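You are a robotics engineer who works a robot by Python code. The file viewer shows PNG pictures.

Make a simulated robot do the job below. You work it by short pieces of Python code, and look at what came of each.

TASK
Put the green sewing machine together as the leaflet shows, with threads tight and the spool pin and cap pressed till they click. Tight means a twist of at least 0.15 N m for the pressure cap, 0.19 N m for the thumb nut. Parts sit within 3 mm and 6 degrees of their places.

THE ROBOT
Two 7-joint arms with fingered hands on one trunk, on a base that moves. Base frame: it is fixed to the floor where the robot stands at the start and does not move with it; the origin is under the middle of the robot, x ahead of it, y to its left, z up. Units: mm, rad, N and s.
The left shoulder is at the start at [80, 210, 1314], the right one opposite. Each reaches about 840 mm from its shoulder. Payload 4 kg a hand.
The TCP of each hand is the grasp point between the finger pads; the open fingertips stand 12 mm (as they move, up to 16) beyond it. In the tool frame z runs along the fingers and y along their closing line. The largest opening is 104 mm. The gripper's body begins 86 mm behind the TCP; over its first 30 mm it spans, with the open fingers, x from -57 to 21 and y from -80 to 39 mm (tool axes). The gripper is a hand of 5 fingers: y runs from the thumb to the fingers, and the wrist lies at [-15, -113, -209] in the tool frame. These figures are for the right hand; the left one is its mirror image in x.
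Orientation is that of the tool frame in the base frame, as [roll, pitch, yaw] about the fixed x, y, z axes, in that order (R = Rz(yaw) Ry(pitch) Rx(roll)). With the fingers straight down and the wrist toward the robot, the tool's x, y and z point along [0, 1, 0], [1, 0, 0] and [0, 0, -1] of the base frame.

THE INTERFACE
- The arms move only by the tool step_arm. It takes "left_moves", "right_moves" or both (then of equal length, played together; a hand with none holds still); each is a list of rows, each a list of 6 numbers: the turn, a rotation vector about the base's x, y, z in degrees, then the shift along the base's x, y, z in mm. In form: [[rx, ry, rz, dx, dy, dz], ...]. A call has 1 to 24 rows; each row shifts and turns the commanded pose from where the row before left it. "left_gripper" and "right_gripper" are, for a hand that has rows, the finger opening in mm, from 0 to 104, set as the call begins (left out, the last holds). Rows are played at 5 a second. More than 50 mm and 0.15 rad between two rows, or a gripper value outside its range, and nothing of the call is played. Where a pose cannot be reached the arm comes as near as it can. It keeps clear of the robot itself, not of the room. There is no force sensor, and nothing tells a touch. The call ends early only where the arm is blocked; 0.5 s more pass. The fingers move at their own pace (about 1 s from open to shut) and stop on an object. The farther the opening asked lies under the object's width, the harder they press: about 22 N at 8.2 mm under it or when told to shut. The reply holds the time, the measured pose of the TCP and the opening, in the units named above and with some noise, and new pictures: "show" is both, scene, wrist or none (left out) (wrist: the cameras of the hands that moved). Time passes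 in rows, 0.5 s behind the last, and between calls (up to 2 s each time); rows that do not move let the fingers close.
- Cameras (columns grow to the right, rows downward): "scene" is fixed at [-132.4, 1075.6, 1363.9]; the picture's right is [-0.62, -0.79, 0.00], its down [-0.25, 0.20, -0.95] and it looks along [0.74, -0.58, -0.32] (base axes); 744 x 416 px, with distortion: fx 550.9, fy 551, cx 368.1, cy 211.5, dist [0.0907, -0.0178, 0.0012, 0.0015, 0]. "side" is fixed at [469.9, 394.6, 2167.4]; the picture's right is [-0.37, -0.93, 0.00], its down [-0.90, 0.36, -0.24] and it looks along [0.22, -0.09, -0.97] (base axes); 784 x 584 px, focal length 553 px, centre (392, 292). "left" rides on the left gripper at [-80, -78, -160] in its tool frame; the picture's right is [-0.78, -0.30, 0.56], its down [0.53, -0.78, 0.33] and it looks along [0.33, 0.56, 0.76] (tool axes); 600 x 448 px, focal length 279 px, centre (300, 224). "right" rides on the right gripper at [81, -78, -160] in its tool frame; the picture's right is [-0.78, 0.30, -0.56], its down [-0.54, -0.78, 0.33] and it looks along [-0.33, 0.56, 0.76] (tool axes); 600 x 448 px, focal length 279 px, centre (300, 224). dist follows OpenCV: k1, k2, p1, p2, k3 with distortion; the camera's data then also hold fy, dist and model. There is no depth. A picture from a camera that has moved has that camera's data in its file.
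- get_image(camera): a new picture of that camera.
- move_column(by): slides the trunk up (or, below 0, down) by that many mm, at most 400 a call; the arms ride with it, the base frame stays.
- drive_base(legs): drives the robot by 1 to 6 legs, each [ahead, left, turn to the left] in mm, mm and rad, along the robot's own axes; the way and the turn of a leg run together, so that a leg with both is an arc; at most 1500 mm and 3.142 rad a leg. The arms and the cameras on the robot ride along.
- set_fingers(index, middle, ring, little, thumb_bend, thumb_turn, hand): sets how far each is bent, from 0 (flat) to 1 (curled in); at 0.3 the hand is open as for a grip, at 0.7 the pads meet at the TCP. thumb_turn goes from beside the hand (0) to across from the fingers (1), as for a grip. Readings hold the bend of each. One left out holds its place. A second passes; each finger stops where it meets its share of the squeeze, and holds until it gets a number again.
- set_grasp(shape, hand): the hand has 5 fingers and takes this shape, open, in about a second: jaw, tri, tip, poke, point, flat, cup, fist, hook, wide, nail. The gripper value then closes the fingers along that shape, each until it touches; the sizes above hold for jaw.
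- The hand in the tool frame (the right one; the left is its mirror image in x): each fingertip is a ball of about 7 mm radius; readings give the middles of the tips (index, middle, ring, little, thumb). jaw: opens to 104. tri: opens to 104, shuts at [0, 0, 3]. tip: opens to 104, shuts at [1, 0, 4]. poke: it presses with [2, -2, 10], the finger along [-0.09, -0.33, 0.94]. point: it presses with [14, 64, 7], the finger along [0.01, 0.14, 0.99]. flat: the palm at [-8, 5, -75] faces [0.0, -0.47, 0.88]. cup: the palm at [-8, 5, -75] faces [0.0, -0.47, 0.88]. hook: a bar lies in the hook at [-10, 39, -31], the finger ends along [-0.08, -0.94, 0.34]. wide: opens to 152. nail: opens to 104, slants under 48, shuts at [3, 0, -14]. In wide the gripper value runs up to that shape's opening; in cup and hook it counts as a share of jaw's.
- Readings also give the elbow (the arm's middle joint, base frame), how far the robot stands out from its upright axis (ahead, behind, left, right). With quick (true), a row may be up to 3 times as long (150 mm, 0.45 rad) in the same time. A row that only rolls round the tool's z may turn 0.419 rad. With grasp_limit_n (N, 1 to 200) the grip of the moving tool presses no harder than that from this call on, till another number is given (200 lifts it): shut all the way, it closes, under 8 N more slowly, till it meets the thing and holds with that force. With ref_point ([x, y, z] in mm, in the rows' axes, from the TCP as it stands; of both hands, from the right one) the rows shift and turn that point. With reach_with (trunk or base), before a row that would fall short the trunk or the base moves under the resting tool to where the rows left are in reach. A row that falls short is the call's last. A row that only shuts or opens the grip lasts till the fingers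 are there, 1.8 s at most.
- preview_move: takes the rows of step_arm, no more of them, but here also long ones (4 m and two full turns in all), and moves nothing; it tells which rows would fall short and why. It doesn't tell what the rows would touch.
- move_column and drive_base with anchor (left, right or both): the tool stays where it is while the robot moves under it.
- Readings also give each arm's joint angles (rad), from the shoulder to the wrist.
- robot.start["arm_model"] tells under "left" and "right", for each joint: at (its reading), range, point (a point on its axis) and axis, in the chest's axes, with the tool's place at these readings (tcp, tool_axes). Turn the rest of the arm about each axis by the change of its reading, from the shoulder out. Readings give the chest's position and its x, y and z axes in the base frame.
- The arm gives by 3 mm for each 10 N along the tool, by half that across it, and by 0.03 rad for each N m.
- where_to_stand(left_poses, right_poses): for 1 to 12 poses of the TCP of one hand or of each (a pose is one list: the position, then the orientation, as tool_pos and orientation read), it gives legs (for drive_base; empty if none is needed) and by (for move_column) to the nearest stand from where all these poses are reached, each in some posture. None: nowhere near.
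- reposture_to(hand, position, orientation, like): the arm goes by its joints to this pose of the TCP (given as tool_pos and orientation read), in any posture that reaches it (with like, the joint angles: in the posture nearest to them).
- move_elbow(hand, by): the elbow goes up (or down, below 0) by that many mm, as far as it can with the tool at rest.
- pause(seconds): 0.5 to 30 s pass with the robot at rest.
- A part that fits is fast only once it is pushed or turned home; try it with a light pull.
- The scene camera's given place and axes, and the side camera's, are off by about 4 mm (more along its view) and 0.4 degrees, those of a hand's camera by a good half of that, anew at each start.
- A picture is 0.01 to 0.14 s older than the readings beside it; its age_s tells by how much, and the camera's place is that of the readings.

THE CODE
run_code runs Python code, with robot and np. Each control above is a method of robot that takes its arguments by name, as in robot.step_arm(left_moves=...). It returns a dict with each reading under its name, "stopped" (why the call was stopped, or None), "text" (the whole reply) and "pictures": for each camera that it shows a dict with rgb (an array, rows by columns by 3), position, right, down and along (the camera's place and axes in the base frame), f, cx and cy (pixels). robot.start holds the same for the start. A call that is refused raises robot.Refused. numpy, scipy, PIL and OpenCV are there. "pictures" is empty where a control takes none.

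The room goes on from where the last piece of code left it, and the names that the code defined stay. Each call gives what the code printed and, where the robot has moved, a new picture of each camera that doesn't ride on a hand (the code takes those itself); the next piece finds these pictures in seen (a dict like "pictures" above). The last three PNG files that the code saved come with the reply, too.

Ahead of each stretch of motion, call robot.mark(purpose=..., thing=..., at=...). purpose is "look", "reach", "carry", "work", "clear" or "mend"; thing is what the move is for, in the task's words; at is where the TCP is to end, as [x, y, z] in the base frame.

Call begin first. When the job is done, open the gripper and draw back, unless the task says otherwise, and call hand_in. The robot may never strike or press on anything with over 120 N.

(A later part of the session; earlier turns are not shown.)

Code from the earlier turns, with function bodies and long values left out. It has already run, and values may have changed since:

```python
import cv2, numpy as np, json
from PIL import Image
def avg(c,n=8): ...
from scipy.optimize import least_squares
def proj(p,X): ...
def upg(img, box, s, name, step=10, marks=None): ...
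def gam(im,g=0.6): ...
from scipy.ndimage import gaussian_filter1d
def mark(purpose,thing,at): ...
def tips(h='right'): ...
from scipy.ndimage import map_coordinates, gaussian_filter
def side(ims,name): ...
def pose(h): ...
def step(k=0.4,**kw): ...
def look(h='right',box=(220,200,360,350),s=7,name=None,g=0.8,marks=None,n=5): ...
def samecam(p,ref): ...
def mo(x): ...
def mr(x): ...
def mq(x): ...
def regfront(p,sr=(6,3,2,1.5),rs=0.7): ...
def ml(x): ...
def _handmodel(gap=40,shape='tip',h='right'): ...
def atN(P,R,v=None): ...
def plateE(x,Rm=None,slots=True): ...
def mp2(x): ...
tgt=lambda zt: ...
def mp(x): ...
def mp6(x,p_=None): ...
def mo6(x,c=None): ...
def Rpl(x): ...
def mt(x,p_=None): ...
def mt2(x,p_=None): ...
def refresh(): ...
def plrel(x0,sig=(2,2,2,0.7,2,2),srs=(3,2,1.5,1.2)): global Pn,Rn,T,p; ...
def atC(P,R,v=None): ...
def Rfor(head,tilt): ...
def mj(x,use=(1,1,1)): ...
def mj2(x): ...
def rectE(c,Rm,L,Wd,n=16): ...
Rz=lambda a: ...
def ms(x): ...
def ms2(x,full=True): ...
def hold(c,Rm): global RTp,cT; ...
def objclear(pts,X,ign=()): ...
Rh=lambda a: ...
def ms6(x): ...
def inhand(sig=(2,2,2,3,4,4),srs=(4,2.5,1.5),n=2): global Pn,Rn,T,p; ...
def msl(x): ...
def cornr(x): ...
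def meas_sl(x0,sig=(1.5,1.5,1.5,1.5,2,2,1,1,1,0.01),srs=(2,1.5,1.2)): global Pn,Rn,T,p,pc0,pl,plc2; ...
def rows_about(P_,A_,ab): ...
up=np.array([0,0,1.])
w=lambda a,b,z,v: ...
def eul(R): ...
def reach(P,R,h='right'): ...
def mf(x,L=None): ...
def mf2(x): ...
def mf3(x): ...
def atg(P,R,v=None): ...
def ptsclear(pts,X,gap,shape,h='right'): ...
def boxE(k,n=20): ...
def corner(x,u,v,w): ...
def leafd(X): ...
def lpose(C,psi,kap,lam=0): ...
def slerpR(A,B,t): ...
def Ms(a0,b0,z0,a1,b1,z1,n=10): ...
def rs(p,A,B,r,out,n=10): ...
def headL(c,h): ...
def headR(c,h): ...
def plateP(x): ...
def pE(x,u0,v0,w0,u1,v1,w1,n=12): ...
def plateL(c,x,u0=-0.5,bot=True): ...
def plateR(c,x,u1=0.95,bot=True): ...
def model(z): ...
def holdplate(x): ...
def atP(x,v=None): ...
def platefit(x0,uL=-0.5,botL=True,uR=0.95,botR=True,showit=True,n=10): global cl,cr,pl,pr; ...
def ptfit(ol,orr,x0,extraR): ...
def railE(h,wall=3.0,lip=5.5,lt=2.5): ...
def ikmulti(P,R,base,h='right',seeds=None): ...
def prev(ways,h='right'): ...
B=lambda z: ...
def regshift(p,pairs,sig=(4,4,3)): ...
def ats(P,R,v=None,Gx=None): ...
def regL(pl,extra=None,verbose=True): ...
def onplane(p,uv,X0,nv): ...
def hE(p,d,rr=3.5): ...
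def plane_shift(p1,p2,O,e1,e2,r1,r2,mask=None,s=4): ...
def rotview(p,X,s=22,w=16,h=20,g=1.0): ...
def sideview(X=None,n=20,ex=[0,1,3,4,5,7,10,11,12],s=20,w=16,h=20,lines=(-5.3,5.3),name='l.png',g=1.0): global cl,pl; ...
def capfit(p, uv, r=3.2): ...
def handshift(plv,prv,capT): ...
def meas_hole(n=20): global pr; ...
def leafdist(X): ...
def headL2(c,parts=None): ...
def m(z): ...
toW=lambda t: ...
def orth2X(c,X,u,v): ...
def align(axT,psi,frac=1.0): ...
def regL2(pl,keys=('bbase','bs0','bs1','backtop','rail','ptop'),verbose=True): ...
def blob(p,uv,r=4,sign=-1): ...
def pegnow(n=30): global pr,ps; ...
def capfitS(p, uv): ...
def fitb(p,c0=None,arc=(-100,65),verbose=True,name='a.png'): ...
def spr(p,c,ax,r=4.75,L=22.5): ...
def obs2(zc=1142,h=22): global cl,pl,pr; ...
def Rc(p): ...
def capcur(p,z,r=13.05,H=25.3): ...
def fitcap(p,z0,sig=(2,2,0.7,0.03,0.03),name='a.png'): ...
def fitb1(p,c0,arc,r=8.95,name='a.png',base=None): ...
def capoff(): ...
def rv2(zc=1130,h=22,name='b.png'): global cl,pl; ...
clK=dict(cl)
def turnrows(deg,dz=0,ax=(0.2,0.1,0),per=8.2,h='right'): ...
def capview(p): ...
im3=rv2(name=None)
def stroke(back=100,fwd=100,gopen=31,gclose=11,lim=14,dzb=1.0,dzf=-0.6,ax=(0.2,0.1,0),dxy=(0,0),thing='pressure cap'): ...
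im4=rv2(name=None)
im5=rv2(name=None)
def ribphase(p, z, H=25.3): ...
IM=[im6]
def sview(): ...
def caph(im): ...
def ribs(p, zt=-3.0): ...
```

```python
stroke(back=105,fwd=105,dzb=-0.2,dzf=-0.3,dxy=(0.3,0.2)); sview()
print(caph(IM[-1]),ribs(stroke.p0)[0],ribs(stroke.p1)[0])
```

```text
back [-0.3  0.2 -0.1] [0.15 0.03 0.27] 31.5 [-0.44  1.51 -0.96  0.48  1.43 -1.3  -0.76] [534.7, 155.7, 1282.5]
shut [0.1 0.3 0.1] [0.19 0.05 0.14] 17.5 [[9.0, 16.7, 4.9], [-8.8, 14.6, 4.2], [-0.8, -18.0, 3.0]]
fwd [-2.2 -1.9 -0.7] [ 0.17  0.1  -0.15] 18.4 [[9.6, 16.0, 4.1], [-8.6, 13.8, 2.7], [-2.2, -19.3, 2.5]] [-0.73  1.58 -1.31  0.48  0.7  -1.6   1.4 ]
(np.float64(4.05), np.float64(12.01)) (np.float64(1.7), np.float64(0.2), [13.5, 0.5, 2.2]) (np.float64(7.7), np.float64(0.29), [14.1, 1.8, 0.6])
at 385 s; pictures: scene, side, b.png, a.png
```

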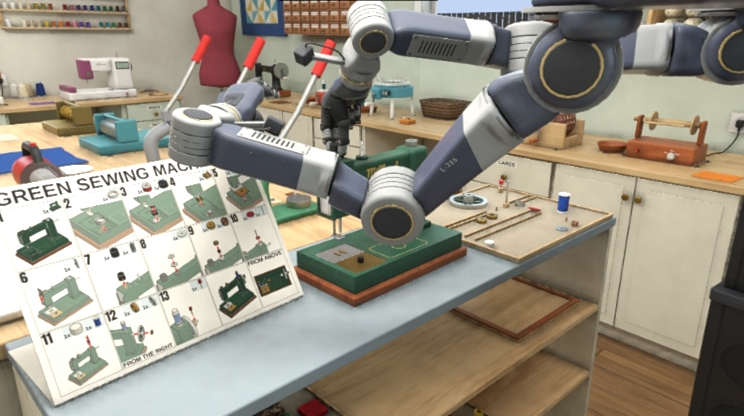

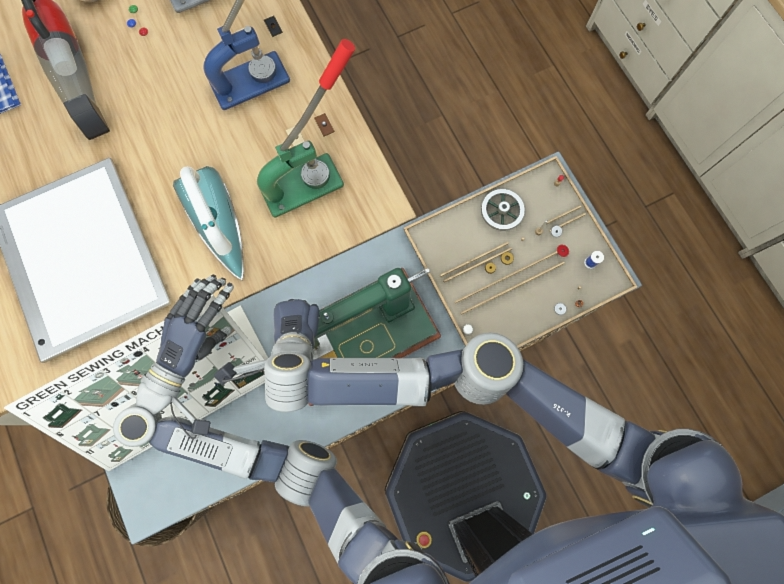

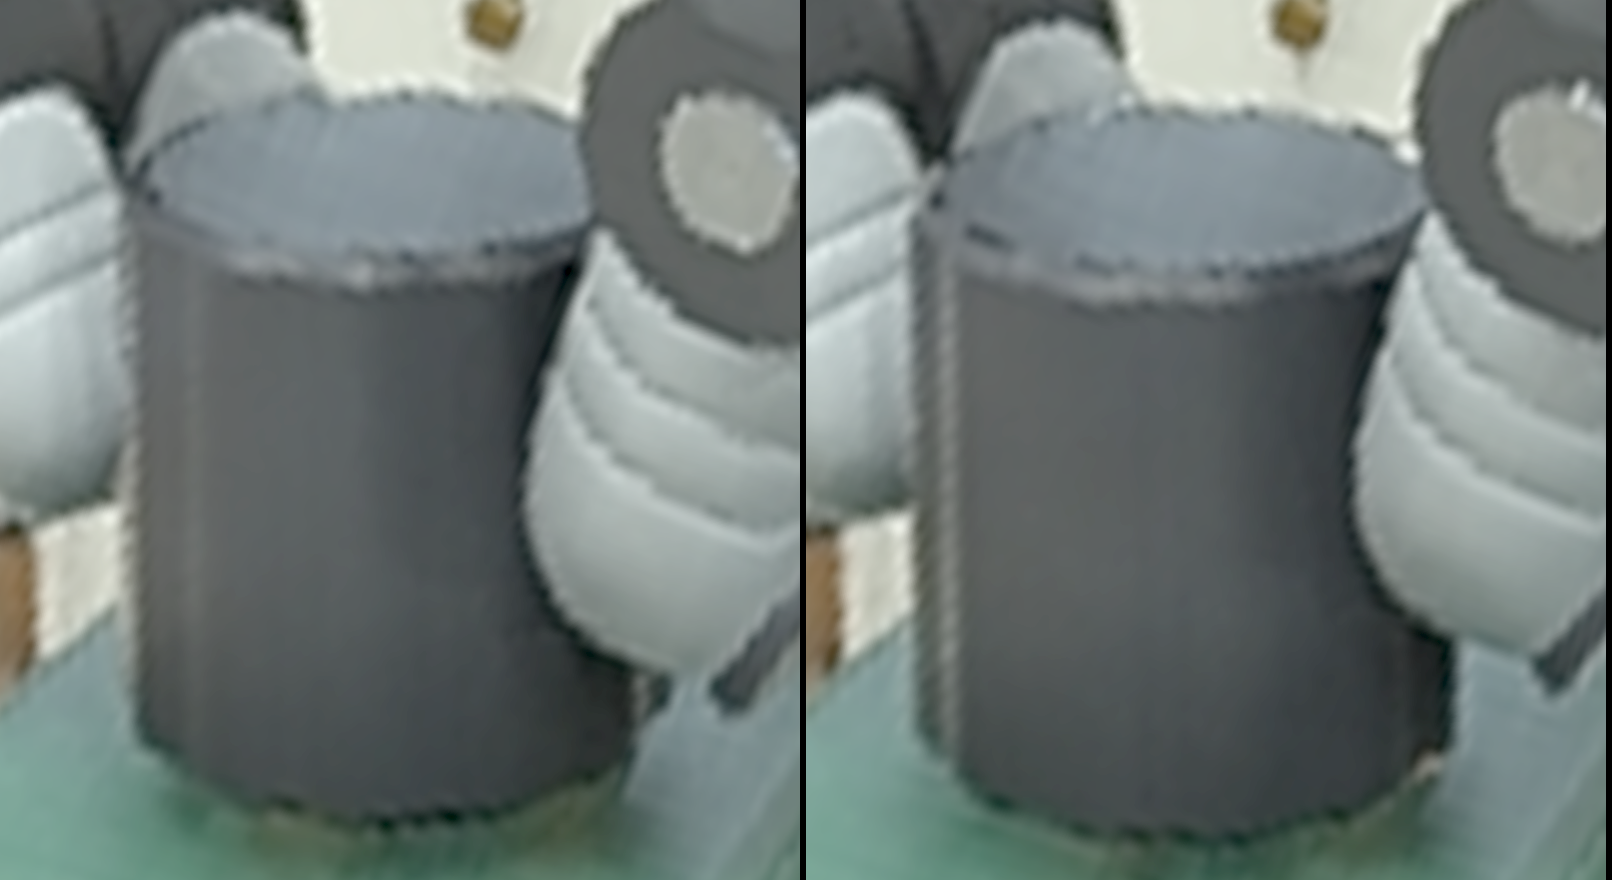

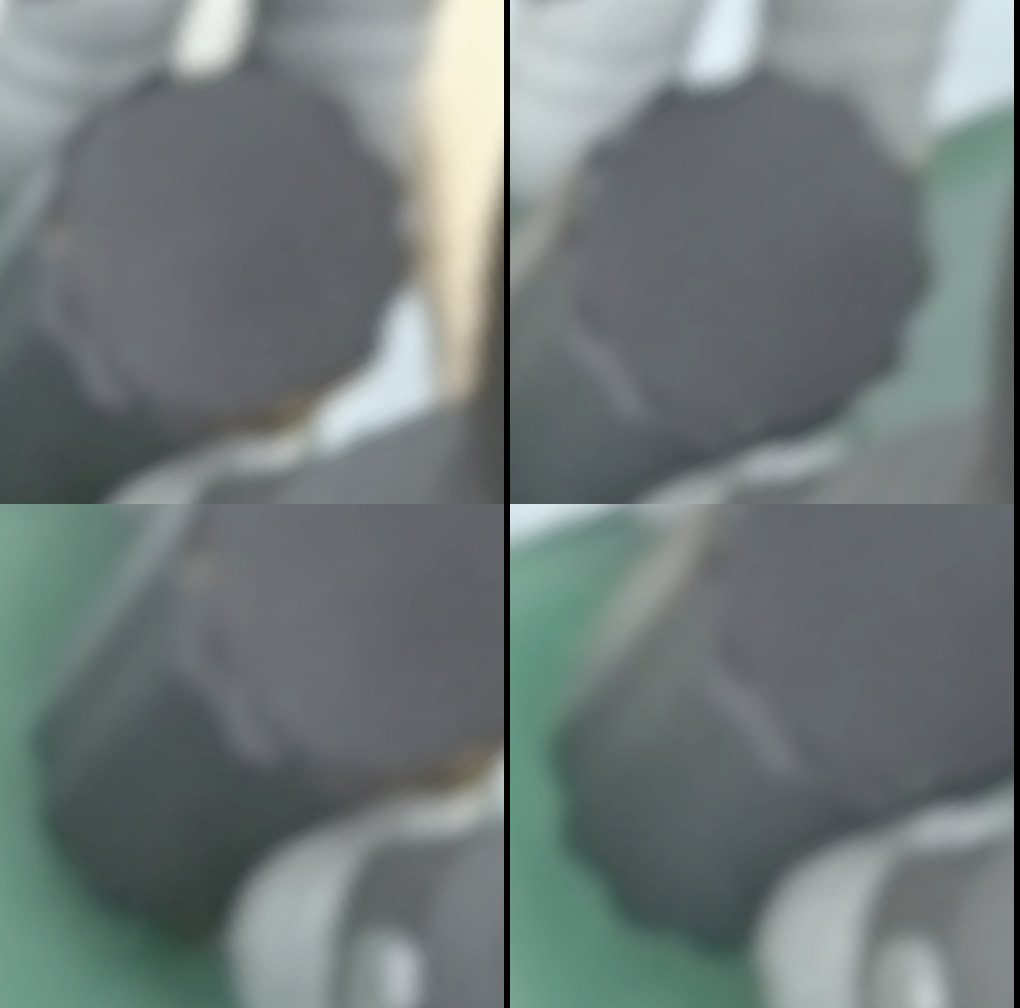

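```python
stroke(back=105,fwd=105,dzb=-0.2,dzf=-0.3,dxy=(0.2,0.3)); sview()
print(caph(IM[-1]),ribs(stroke.p0)[0],ribs(stroke.p1)[0])
pl_=avg('left',4); regL2(pl_,keys=('backtop','rail','ptop'))
```

```text
back [ 0.5 -0.3 -0.4] [0.16 0.26 0.17] 30.9 [-0.44  1.52 -0.98  0.48  1.45 -1.3  -0.76] [532.1, 159.0, 1283.8]
shut [ 0.4 -0.2 -0.6] [0.18 0.27 0.17] 19.9 [[10.1, 17.5, 4.0], [-9.1, 16.1, 3.2], [-1.0, -17.7, 2.8]]
fwd [-1.5 -2.8  0.9] [ 0.05  0.19 -0.02] 18.1 [[9.2, 16.2, 4.3], [-8.4, 13.9, 3.1], [-1.5, -19.4, 2.9]] [-0.73  1.59 -1.33  0.48  0.72 -1.6   1.4 ]
(np.float64(4.17), np.float64(12.12)) (np.float64(19.5), np.float64(0.24), [13.1, 1.6, 1.2]) (np.float64(16.9), np.float64(0.41), [13.9, 1.9, -0.5])
L [-0.6 -0.1 -0.5  0.6  0.9 -1. ] (25, 0.1)
at 394 s; pictures: scene, side, b.png, a.png
```

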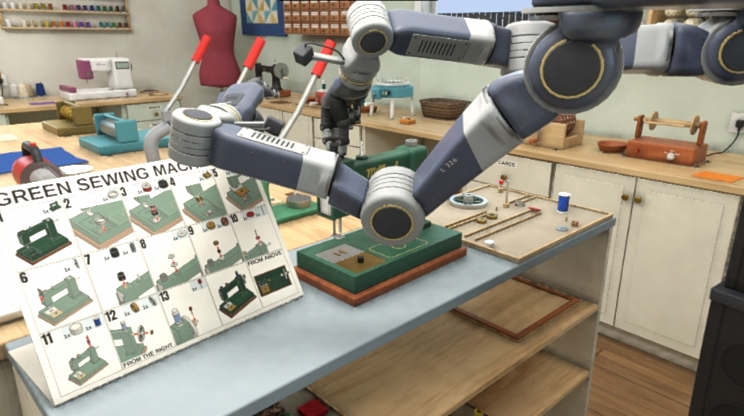

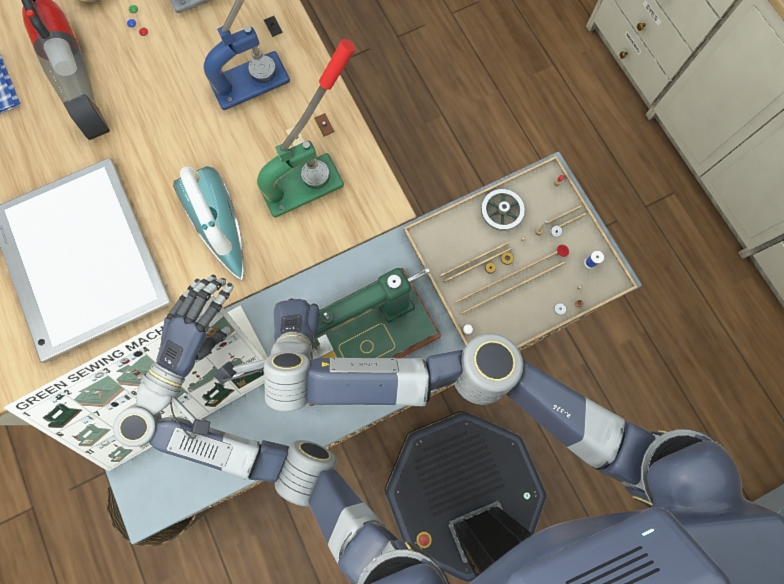

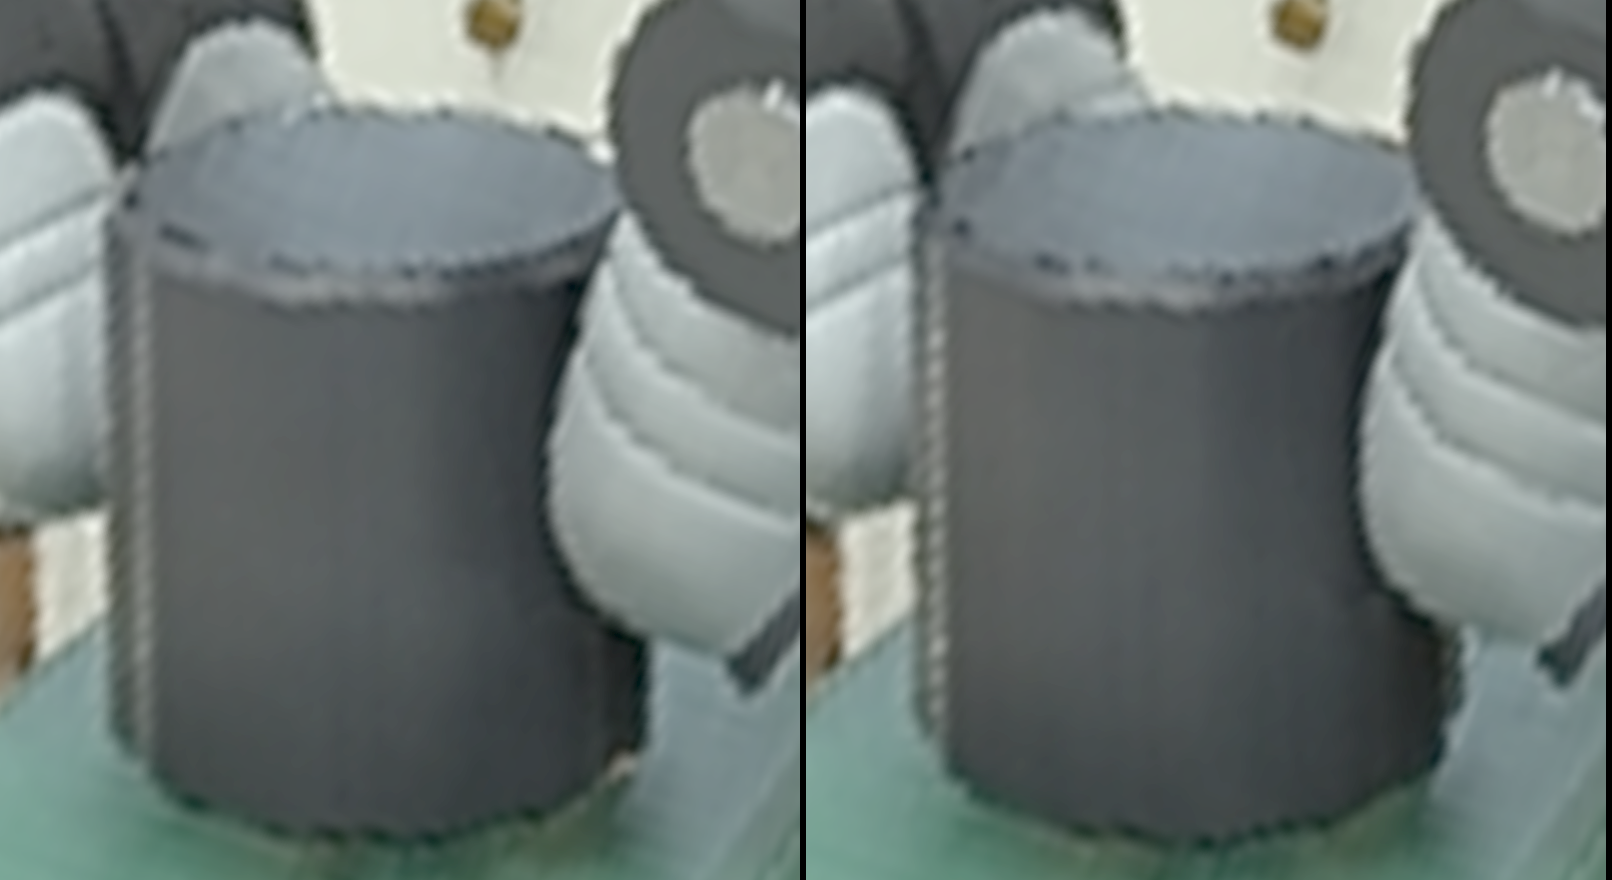

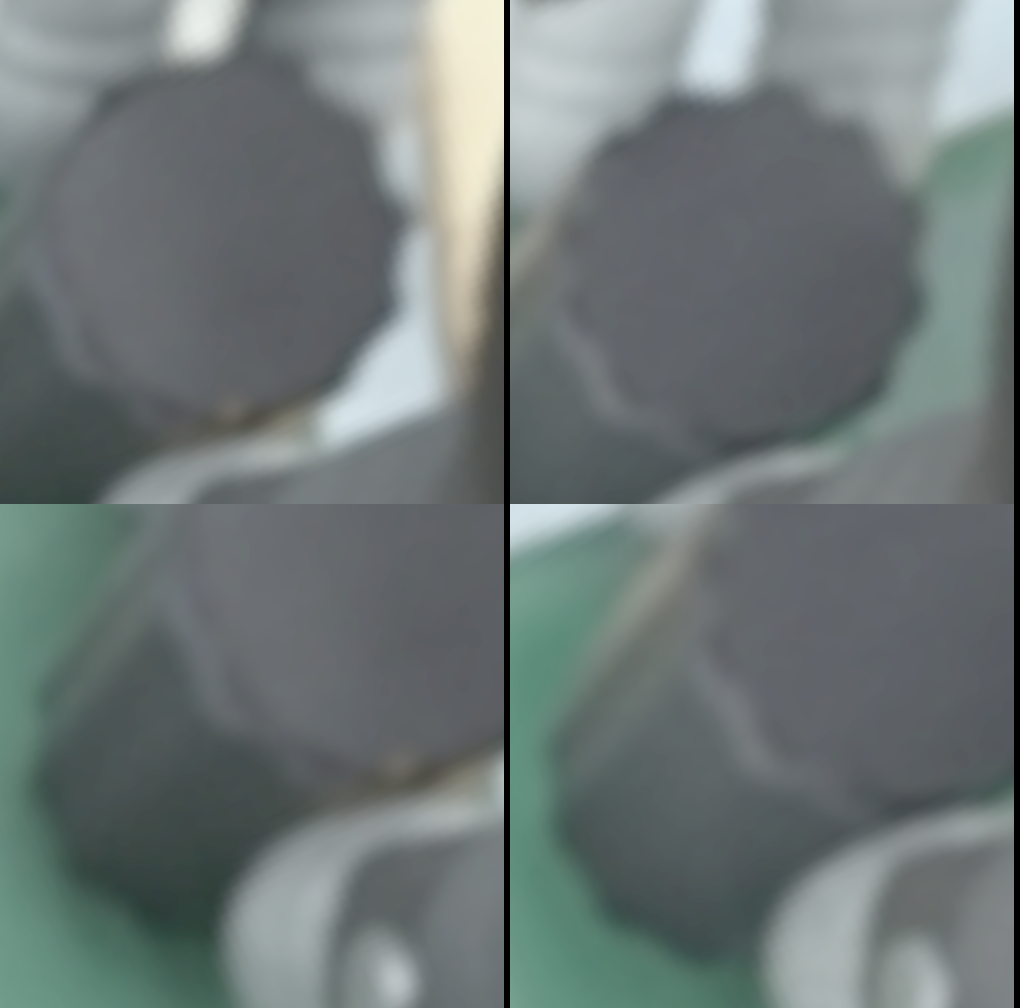

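```python
p=stroke.open; P_,R_=p['tool']; print(P_)
zt=P_[2]-1147.8
z=fitcap(p,np.array([3.5,1.5,zt,0,0]),(2,2,0.3,.003,.003),name='a.png')
print('cap in base',P_+R_@z[:3], 'offset from grip centre',R_@(np.r_[z[:2]-[1.9,0.8],0]))
```

```text
[ 699.232  503.09  1144.958]
cap [ 4.424  2.103 -3.146 -0.001  0.001] (33, 0.42)
cap in base [ 694.771  505.116 1148.101] offset from grip centre [-2.544  1.263 -0.001]
at 394 s; pictures: a.png
```

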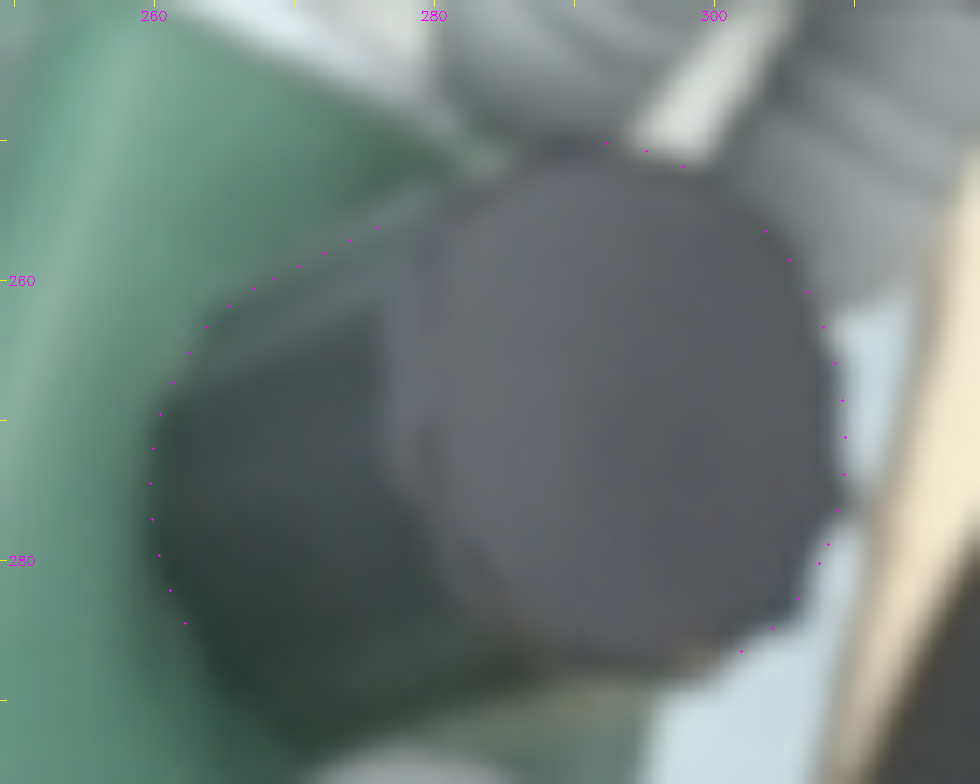

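```python
stroke(back=105,fwd=105,dzb=-0.3,dzf=-0.3,dxy=(-2.2,0.0),lim=16); sview()
print(caph(IM[-1]),ribs(stroke.p0)[0],ribs(stroke.p1)[0])
```

```text
back [ 0.8 -1.4  1.8] [ 0.08  0.18 -0.05] 30.1 [-0.43  1.51 -1.    0.5   1.47 -1.29 -0.74] [535.7, 151.3, 1286.4]
shut [ 0.6 -1.4  1.3] [ 0.06  0.15 -0.19] 20.0 [[9.0, 18.0, 4.6], [-8.0, 16.5, 4.0], [0.6, -18.5, 3.7]]
fwd [-0.2 -1.   2.1] [ 0.11  0.06 -0.22] 18.8 [[9.3, 15.6, 3.9], [-8.8, 15.4, 4.3], [-1.5, -18.8, 3.3]] [-0.72  1.59 -1.34  0.49  0.74 -1.6   1.41]
(np.float64(4.0), np.float64(12.23)) (np.float64(24.8), np.float64(0.16), [13.7, 0.2, 1.9]) (np.float64(24.8), np.float64(0.32), [14.9, 1.6, 0.4])
at 403 s; pictures: scene, side, b.png, a.png
```

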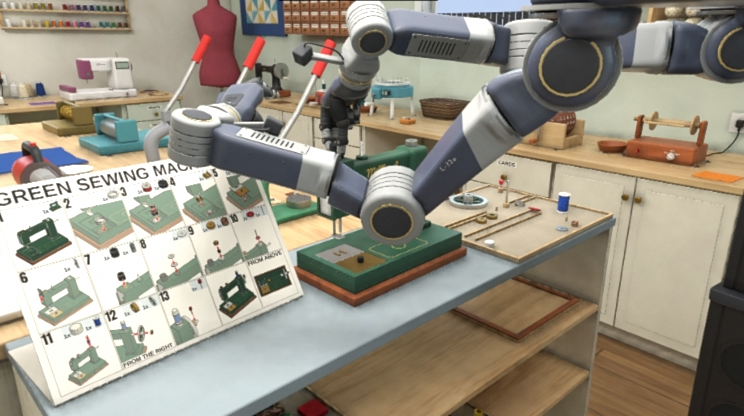

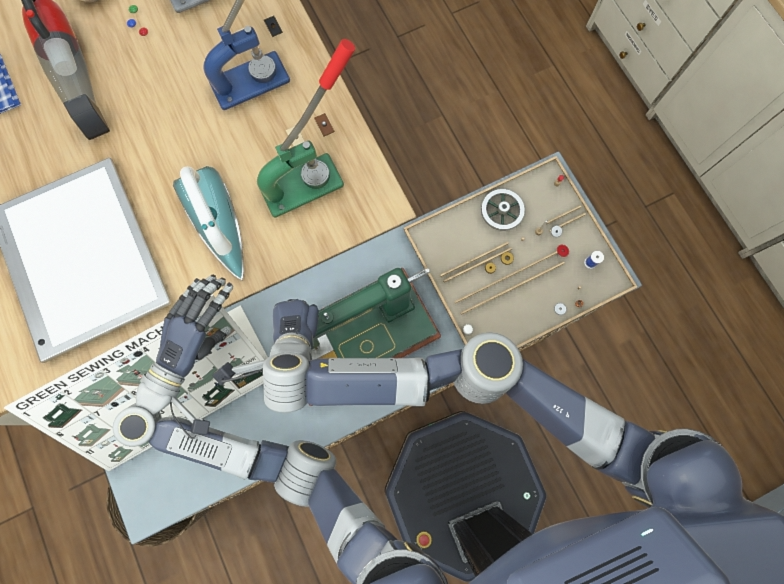

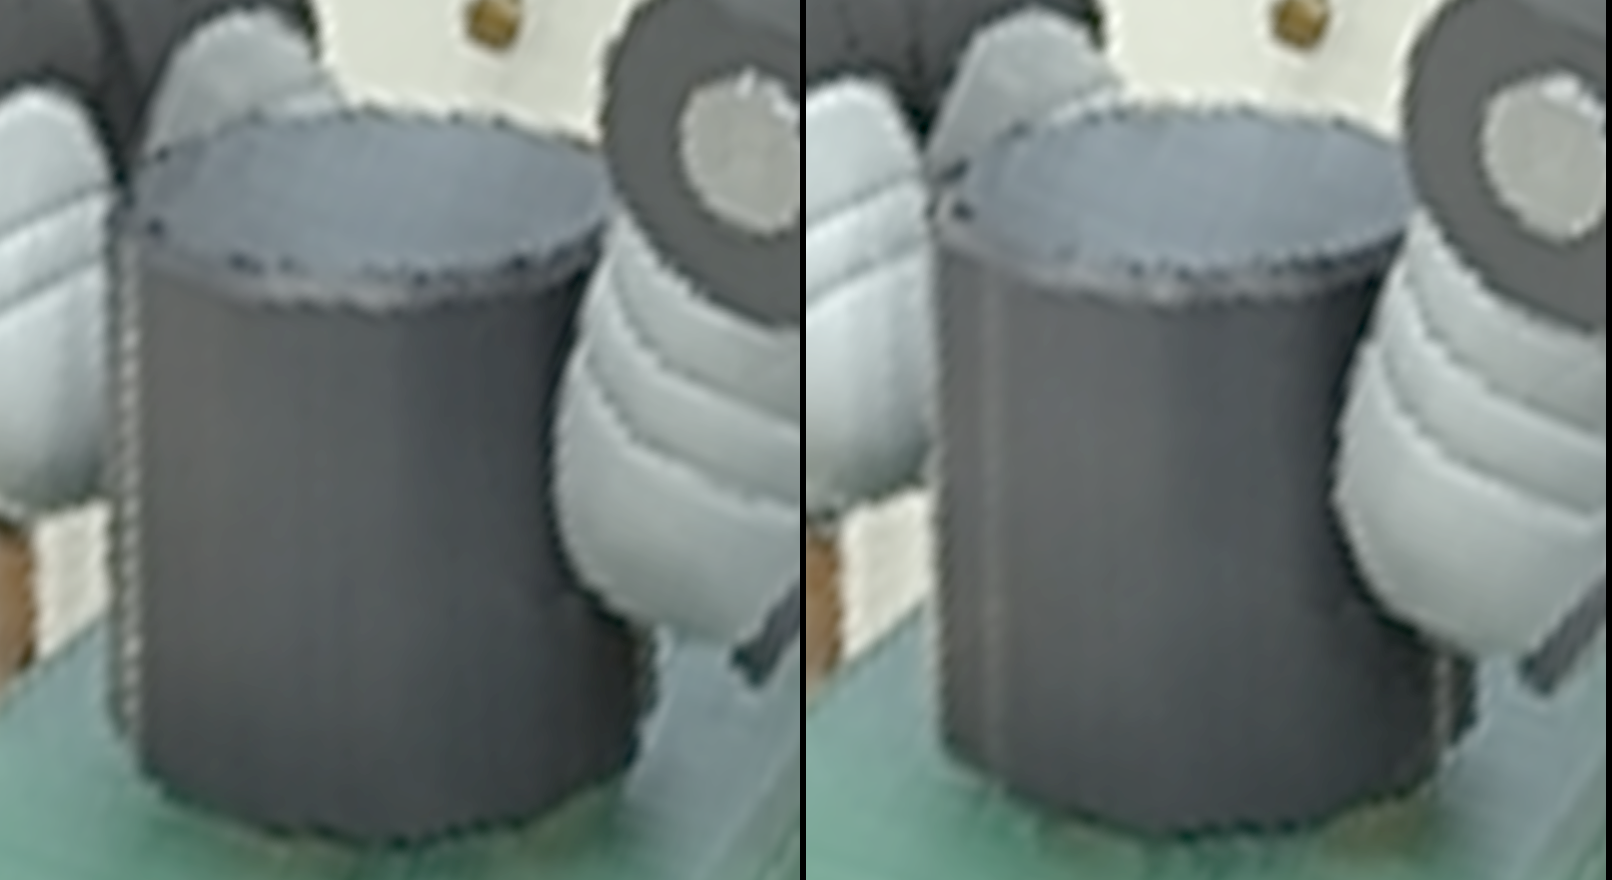

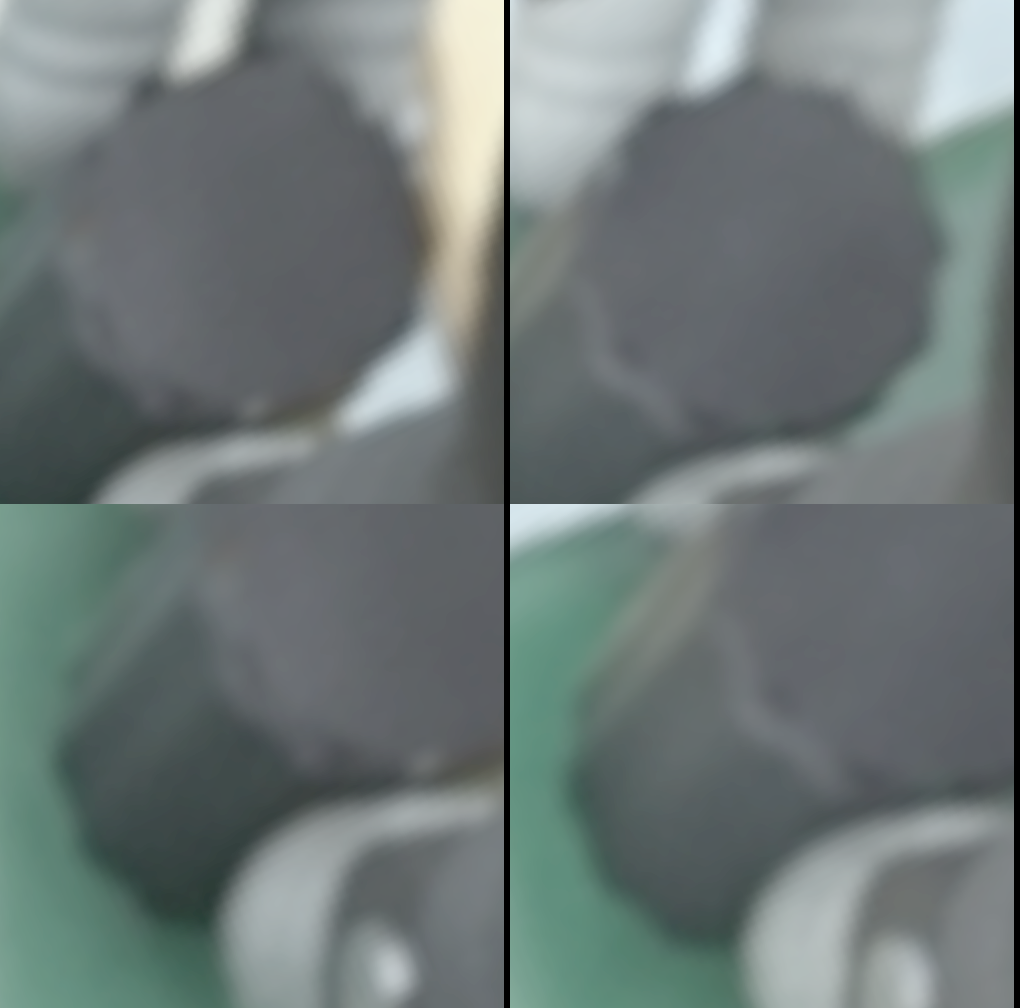

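```python
def stroke(back=105,fwd=105,gopen=31,gclose=11,lim=16,dzb=0,dzf=-0.3,ax=(0.2,0.1,0),dxy=(0,0),thing='pressure cap'):
    mark('work',thing,pose('right')[0]+(dzb+dzf)*up)
    if back:
        rows=turnrows(back,dzb,ax,per=8.4)
        for i in range(len(rows)): rows[i][3]+=dxy[0]/len(rows); rows[i][4]+=dxy[1]/len(rows)
        r=step(k=0,right_moves=[[0.]*6]+rows,right_gripper=gopen); print('back',step.dev.round(1),step.rdev.round(2),r['right_finger_gap'],np.round(r['right_joint angles'],2),r['right_elbow'])
        if r.get('stopped'): return
        stroke.open=look('right',n=3); stroke.L=avg('left',6)
    if fwd==0: return
    r=step(k=0,right_moves=[[0.]*6],right_gripper=gclose,grasp_limit_n=lim); print('shut',step.dev.round(1),step.rdev.round(2),r['right_finger_gap'],tips('right')[[0,1,4]].tolist())
    stroke.p0=look('right',n=4)
    r=step(k=0,right_moves=turnrows(-fwd,dzf,ax)); print('fwd',step.dev.round(1),step.rdev.round(2),r['right_finger_gap'],tips('right')[[0,1,4]].tolist(),np.round(r['right_joint angles'],2))
    stroke.p1=look('right',n=4)
def Lview(p,zc=1130,h=22):
    c=samecam(p,clK); c['rgb']=p['rgb']; c['f32']=p['f32']; return rotview(c,B(zc),s=20,w=20,h=h,g=0.6)
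stroke(dzb=-0.3,dxy=(0,0.3)); sview(); LO=[Lview(stroke.L)]; Image.fromarray(LO[-1]).save('c.png')
print(caph(IM[-1]),ribs(stroke.p0)[0],ribs(stroke.p1)[0])
```

```text
back [ 1.  -1.   2.8] [ 0.21  0.33 -0.06] 30.6 [-0.43  1.5  -0.99  0.5   1.46 -1.29 -0.74] [533.5, 155.4, 1284.9]
shut [ 1.5 -0.3  2.9] [ 0.21  0.42 -0.18] 20.5 [[9.2, 17.4, 4.2], [-8.8, 17.2, 4.8], [-0.3, -19.2, 3.3]]
fwd [ 0.7 -2.   2.3] [ 0.03  0.21 -0.1 ] 18.0 [[10.5, 15.5, 3.7], [-9.8, 15.2, 3.4], [-0.3, -19.2, 3.3]] [-0.72  1.6  -1.36  0.5   0.76 -1.6   1.41]
(np.float64(4.03), np.float64(13.15)) (np.float64(11.7), np.float64(0.62), [10.1, -3.4, 0.1]) (np.float64(5.2), np.float64(0.31), [14.1, 1.7, -0.3])
at 411 s; pictures: scene, side, b.png, a.png, c.png
```

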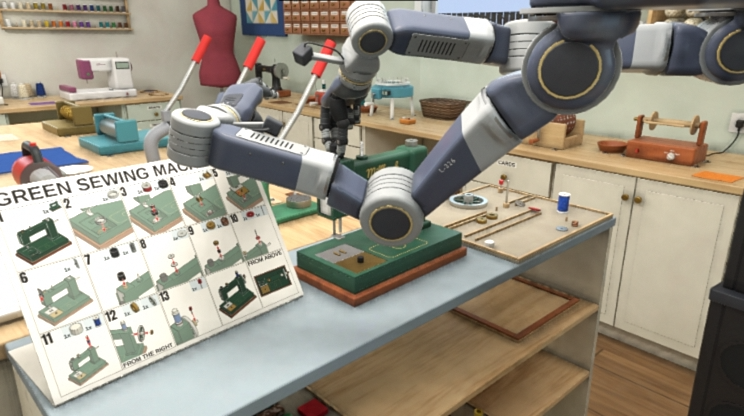

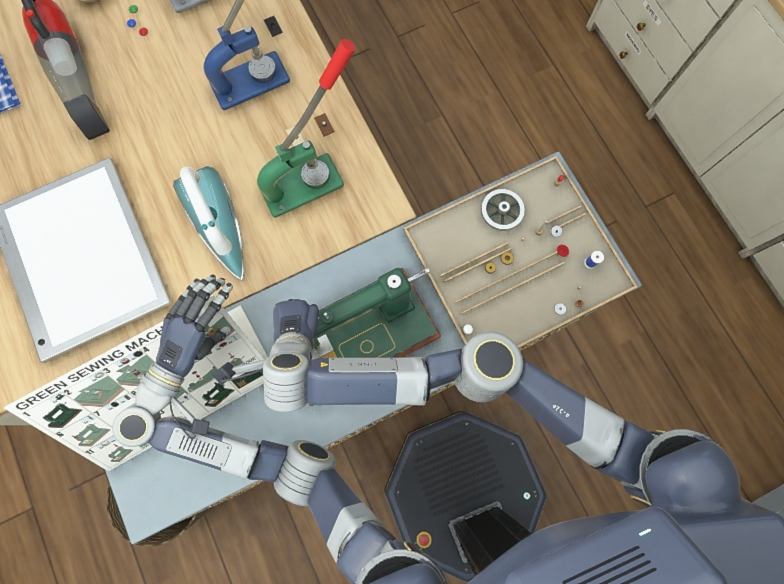

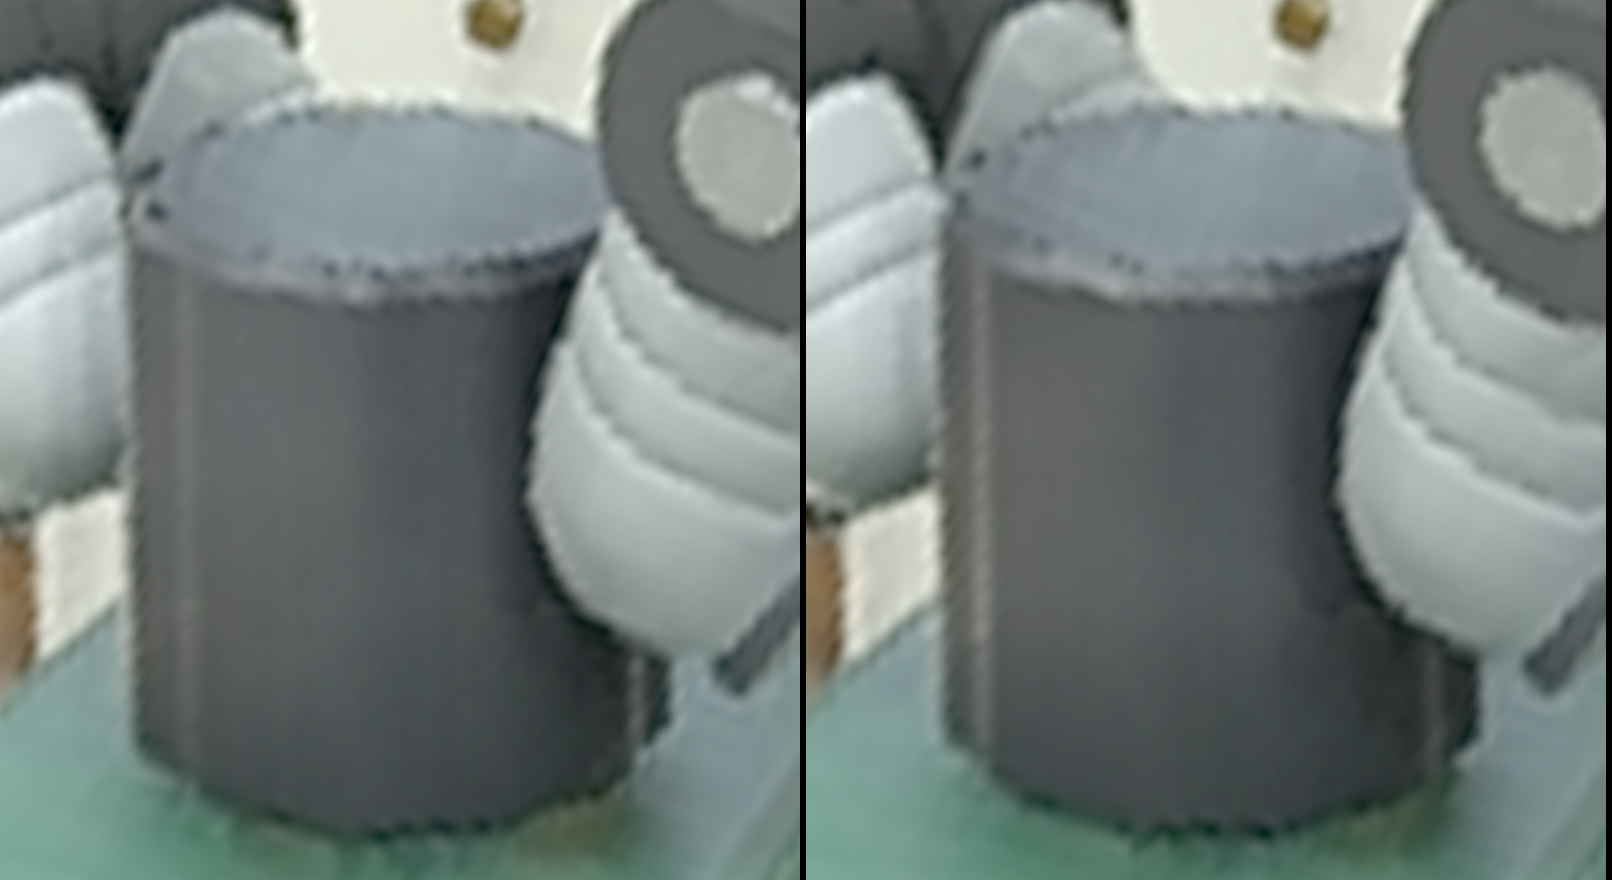

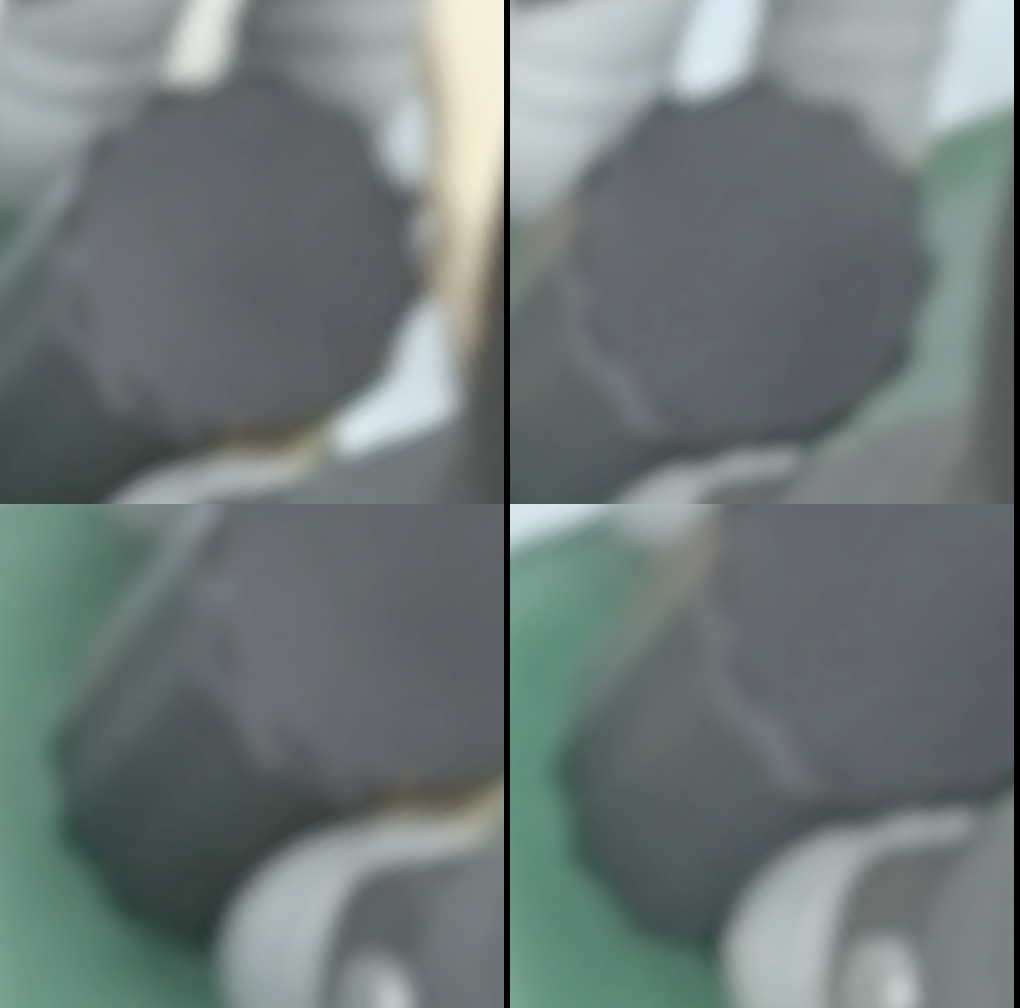

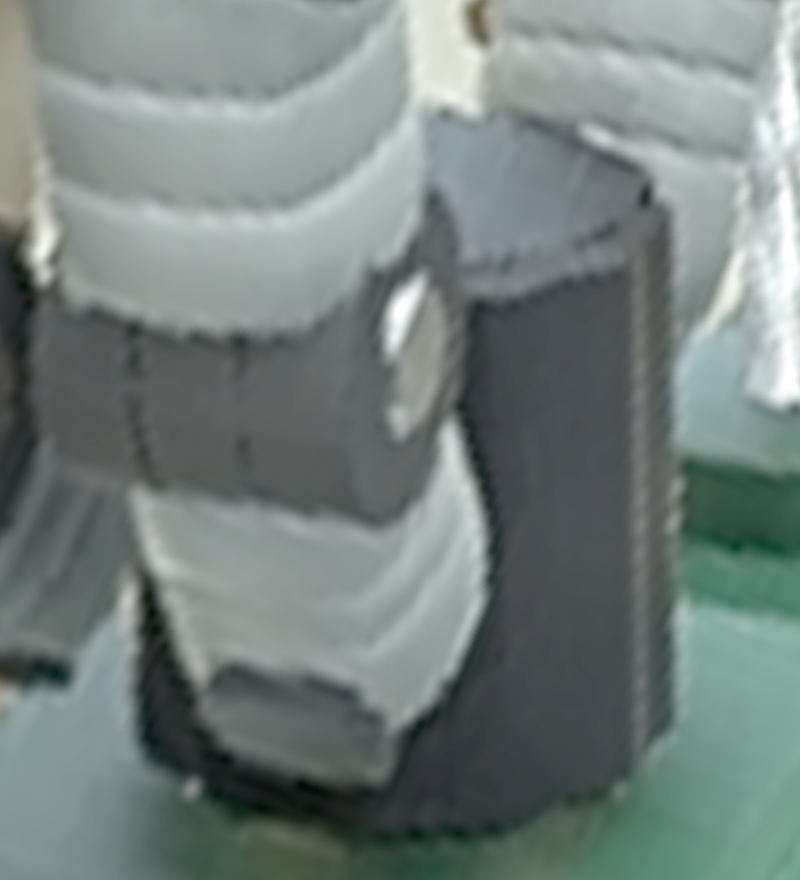

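```python
L0=stroke.L
stroke(fwd=0,dzb=-1.0,dxy=(-0.8,-0.3),gopen=33); LO.append(Lview(stroke.L)); side(LO[-2:],'b.png')
a_=upg(gam(L0['rgb'],0.6),(470,215,550,305),10,None); b_=upg(gam(stroke.L['rgb'],0.6),(470,215,550,305),10,None); side([a_,b_],'a.png')
```

```text
back [ 1.  -0.9  3.3] [0.31 0.21 0.26] 33.6 [-0.43  1.51 -1.    0.5   1.47 -1.29 -0.75] [533.9, 151.4, 1285.5]
at 416 s; pictures: scene, side, b.png, a.png
```

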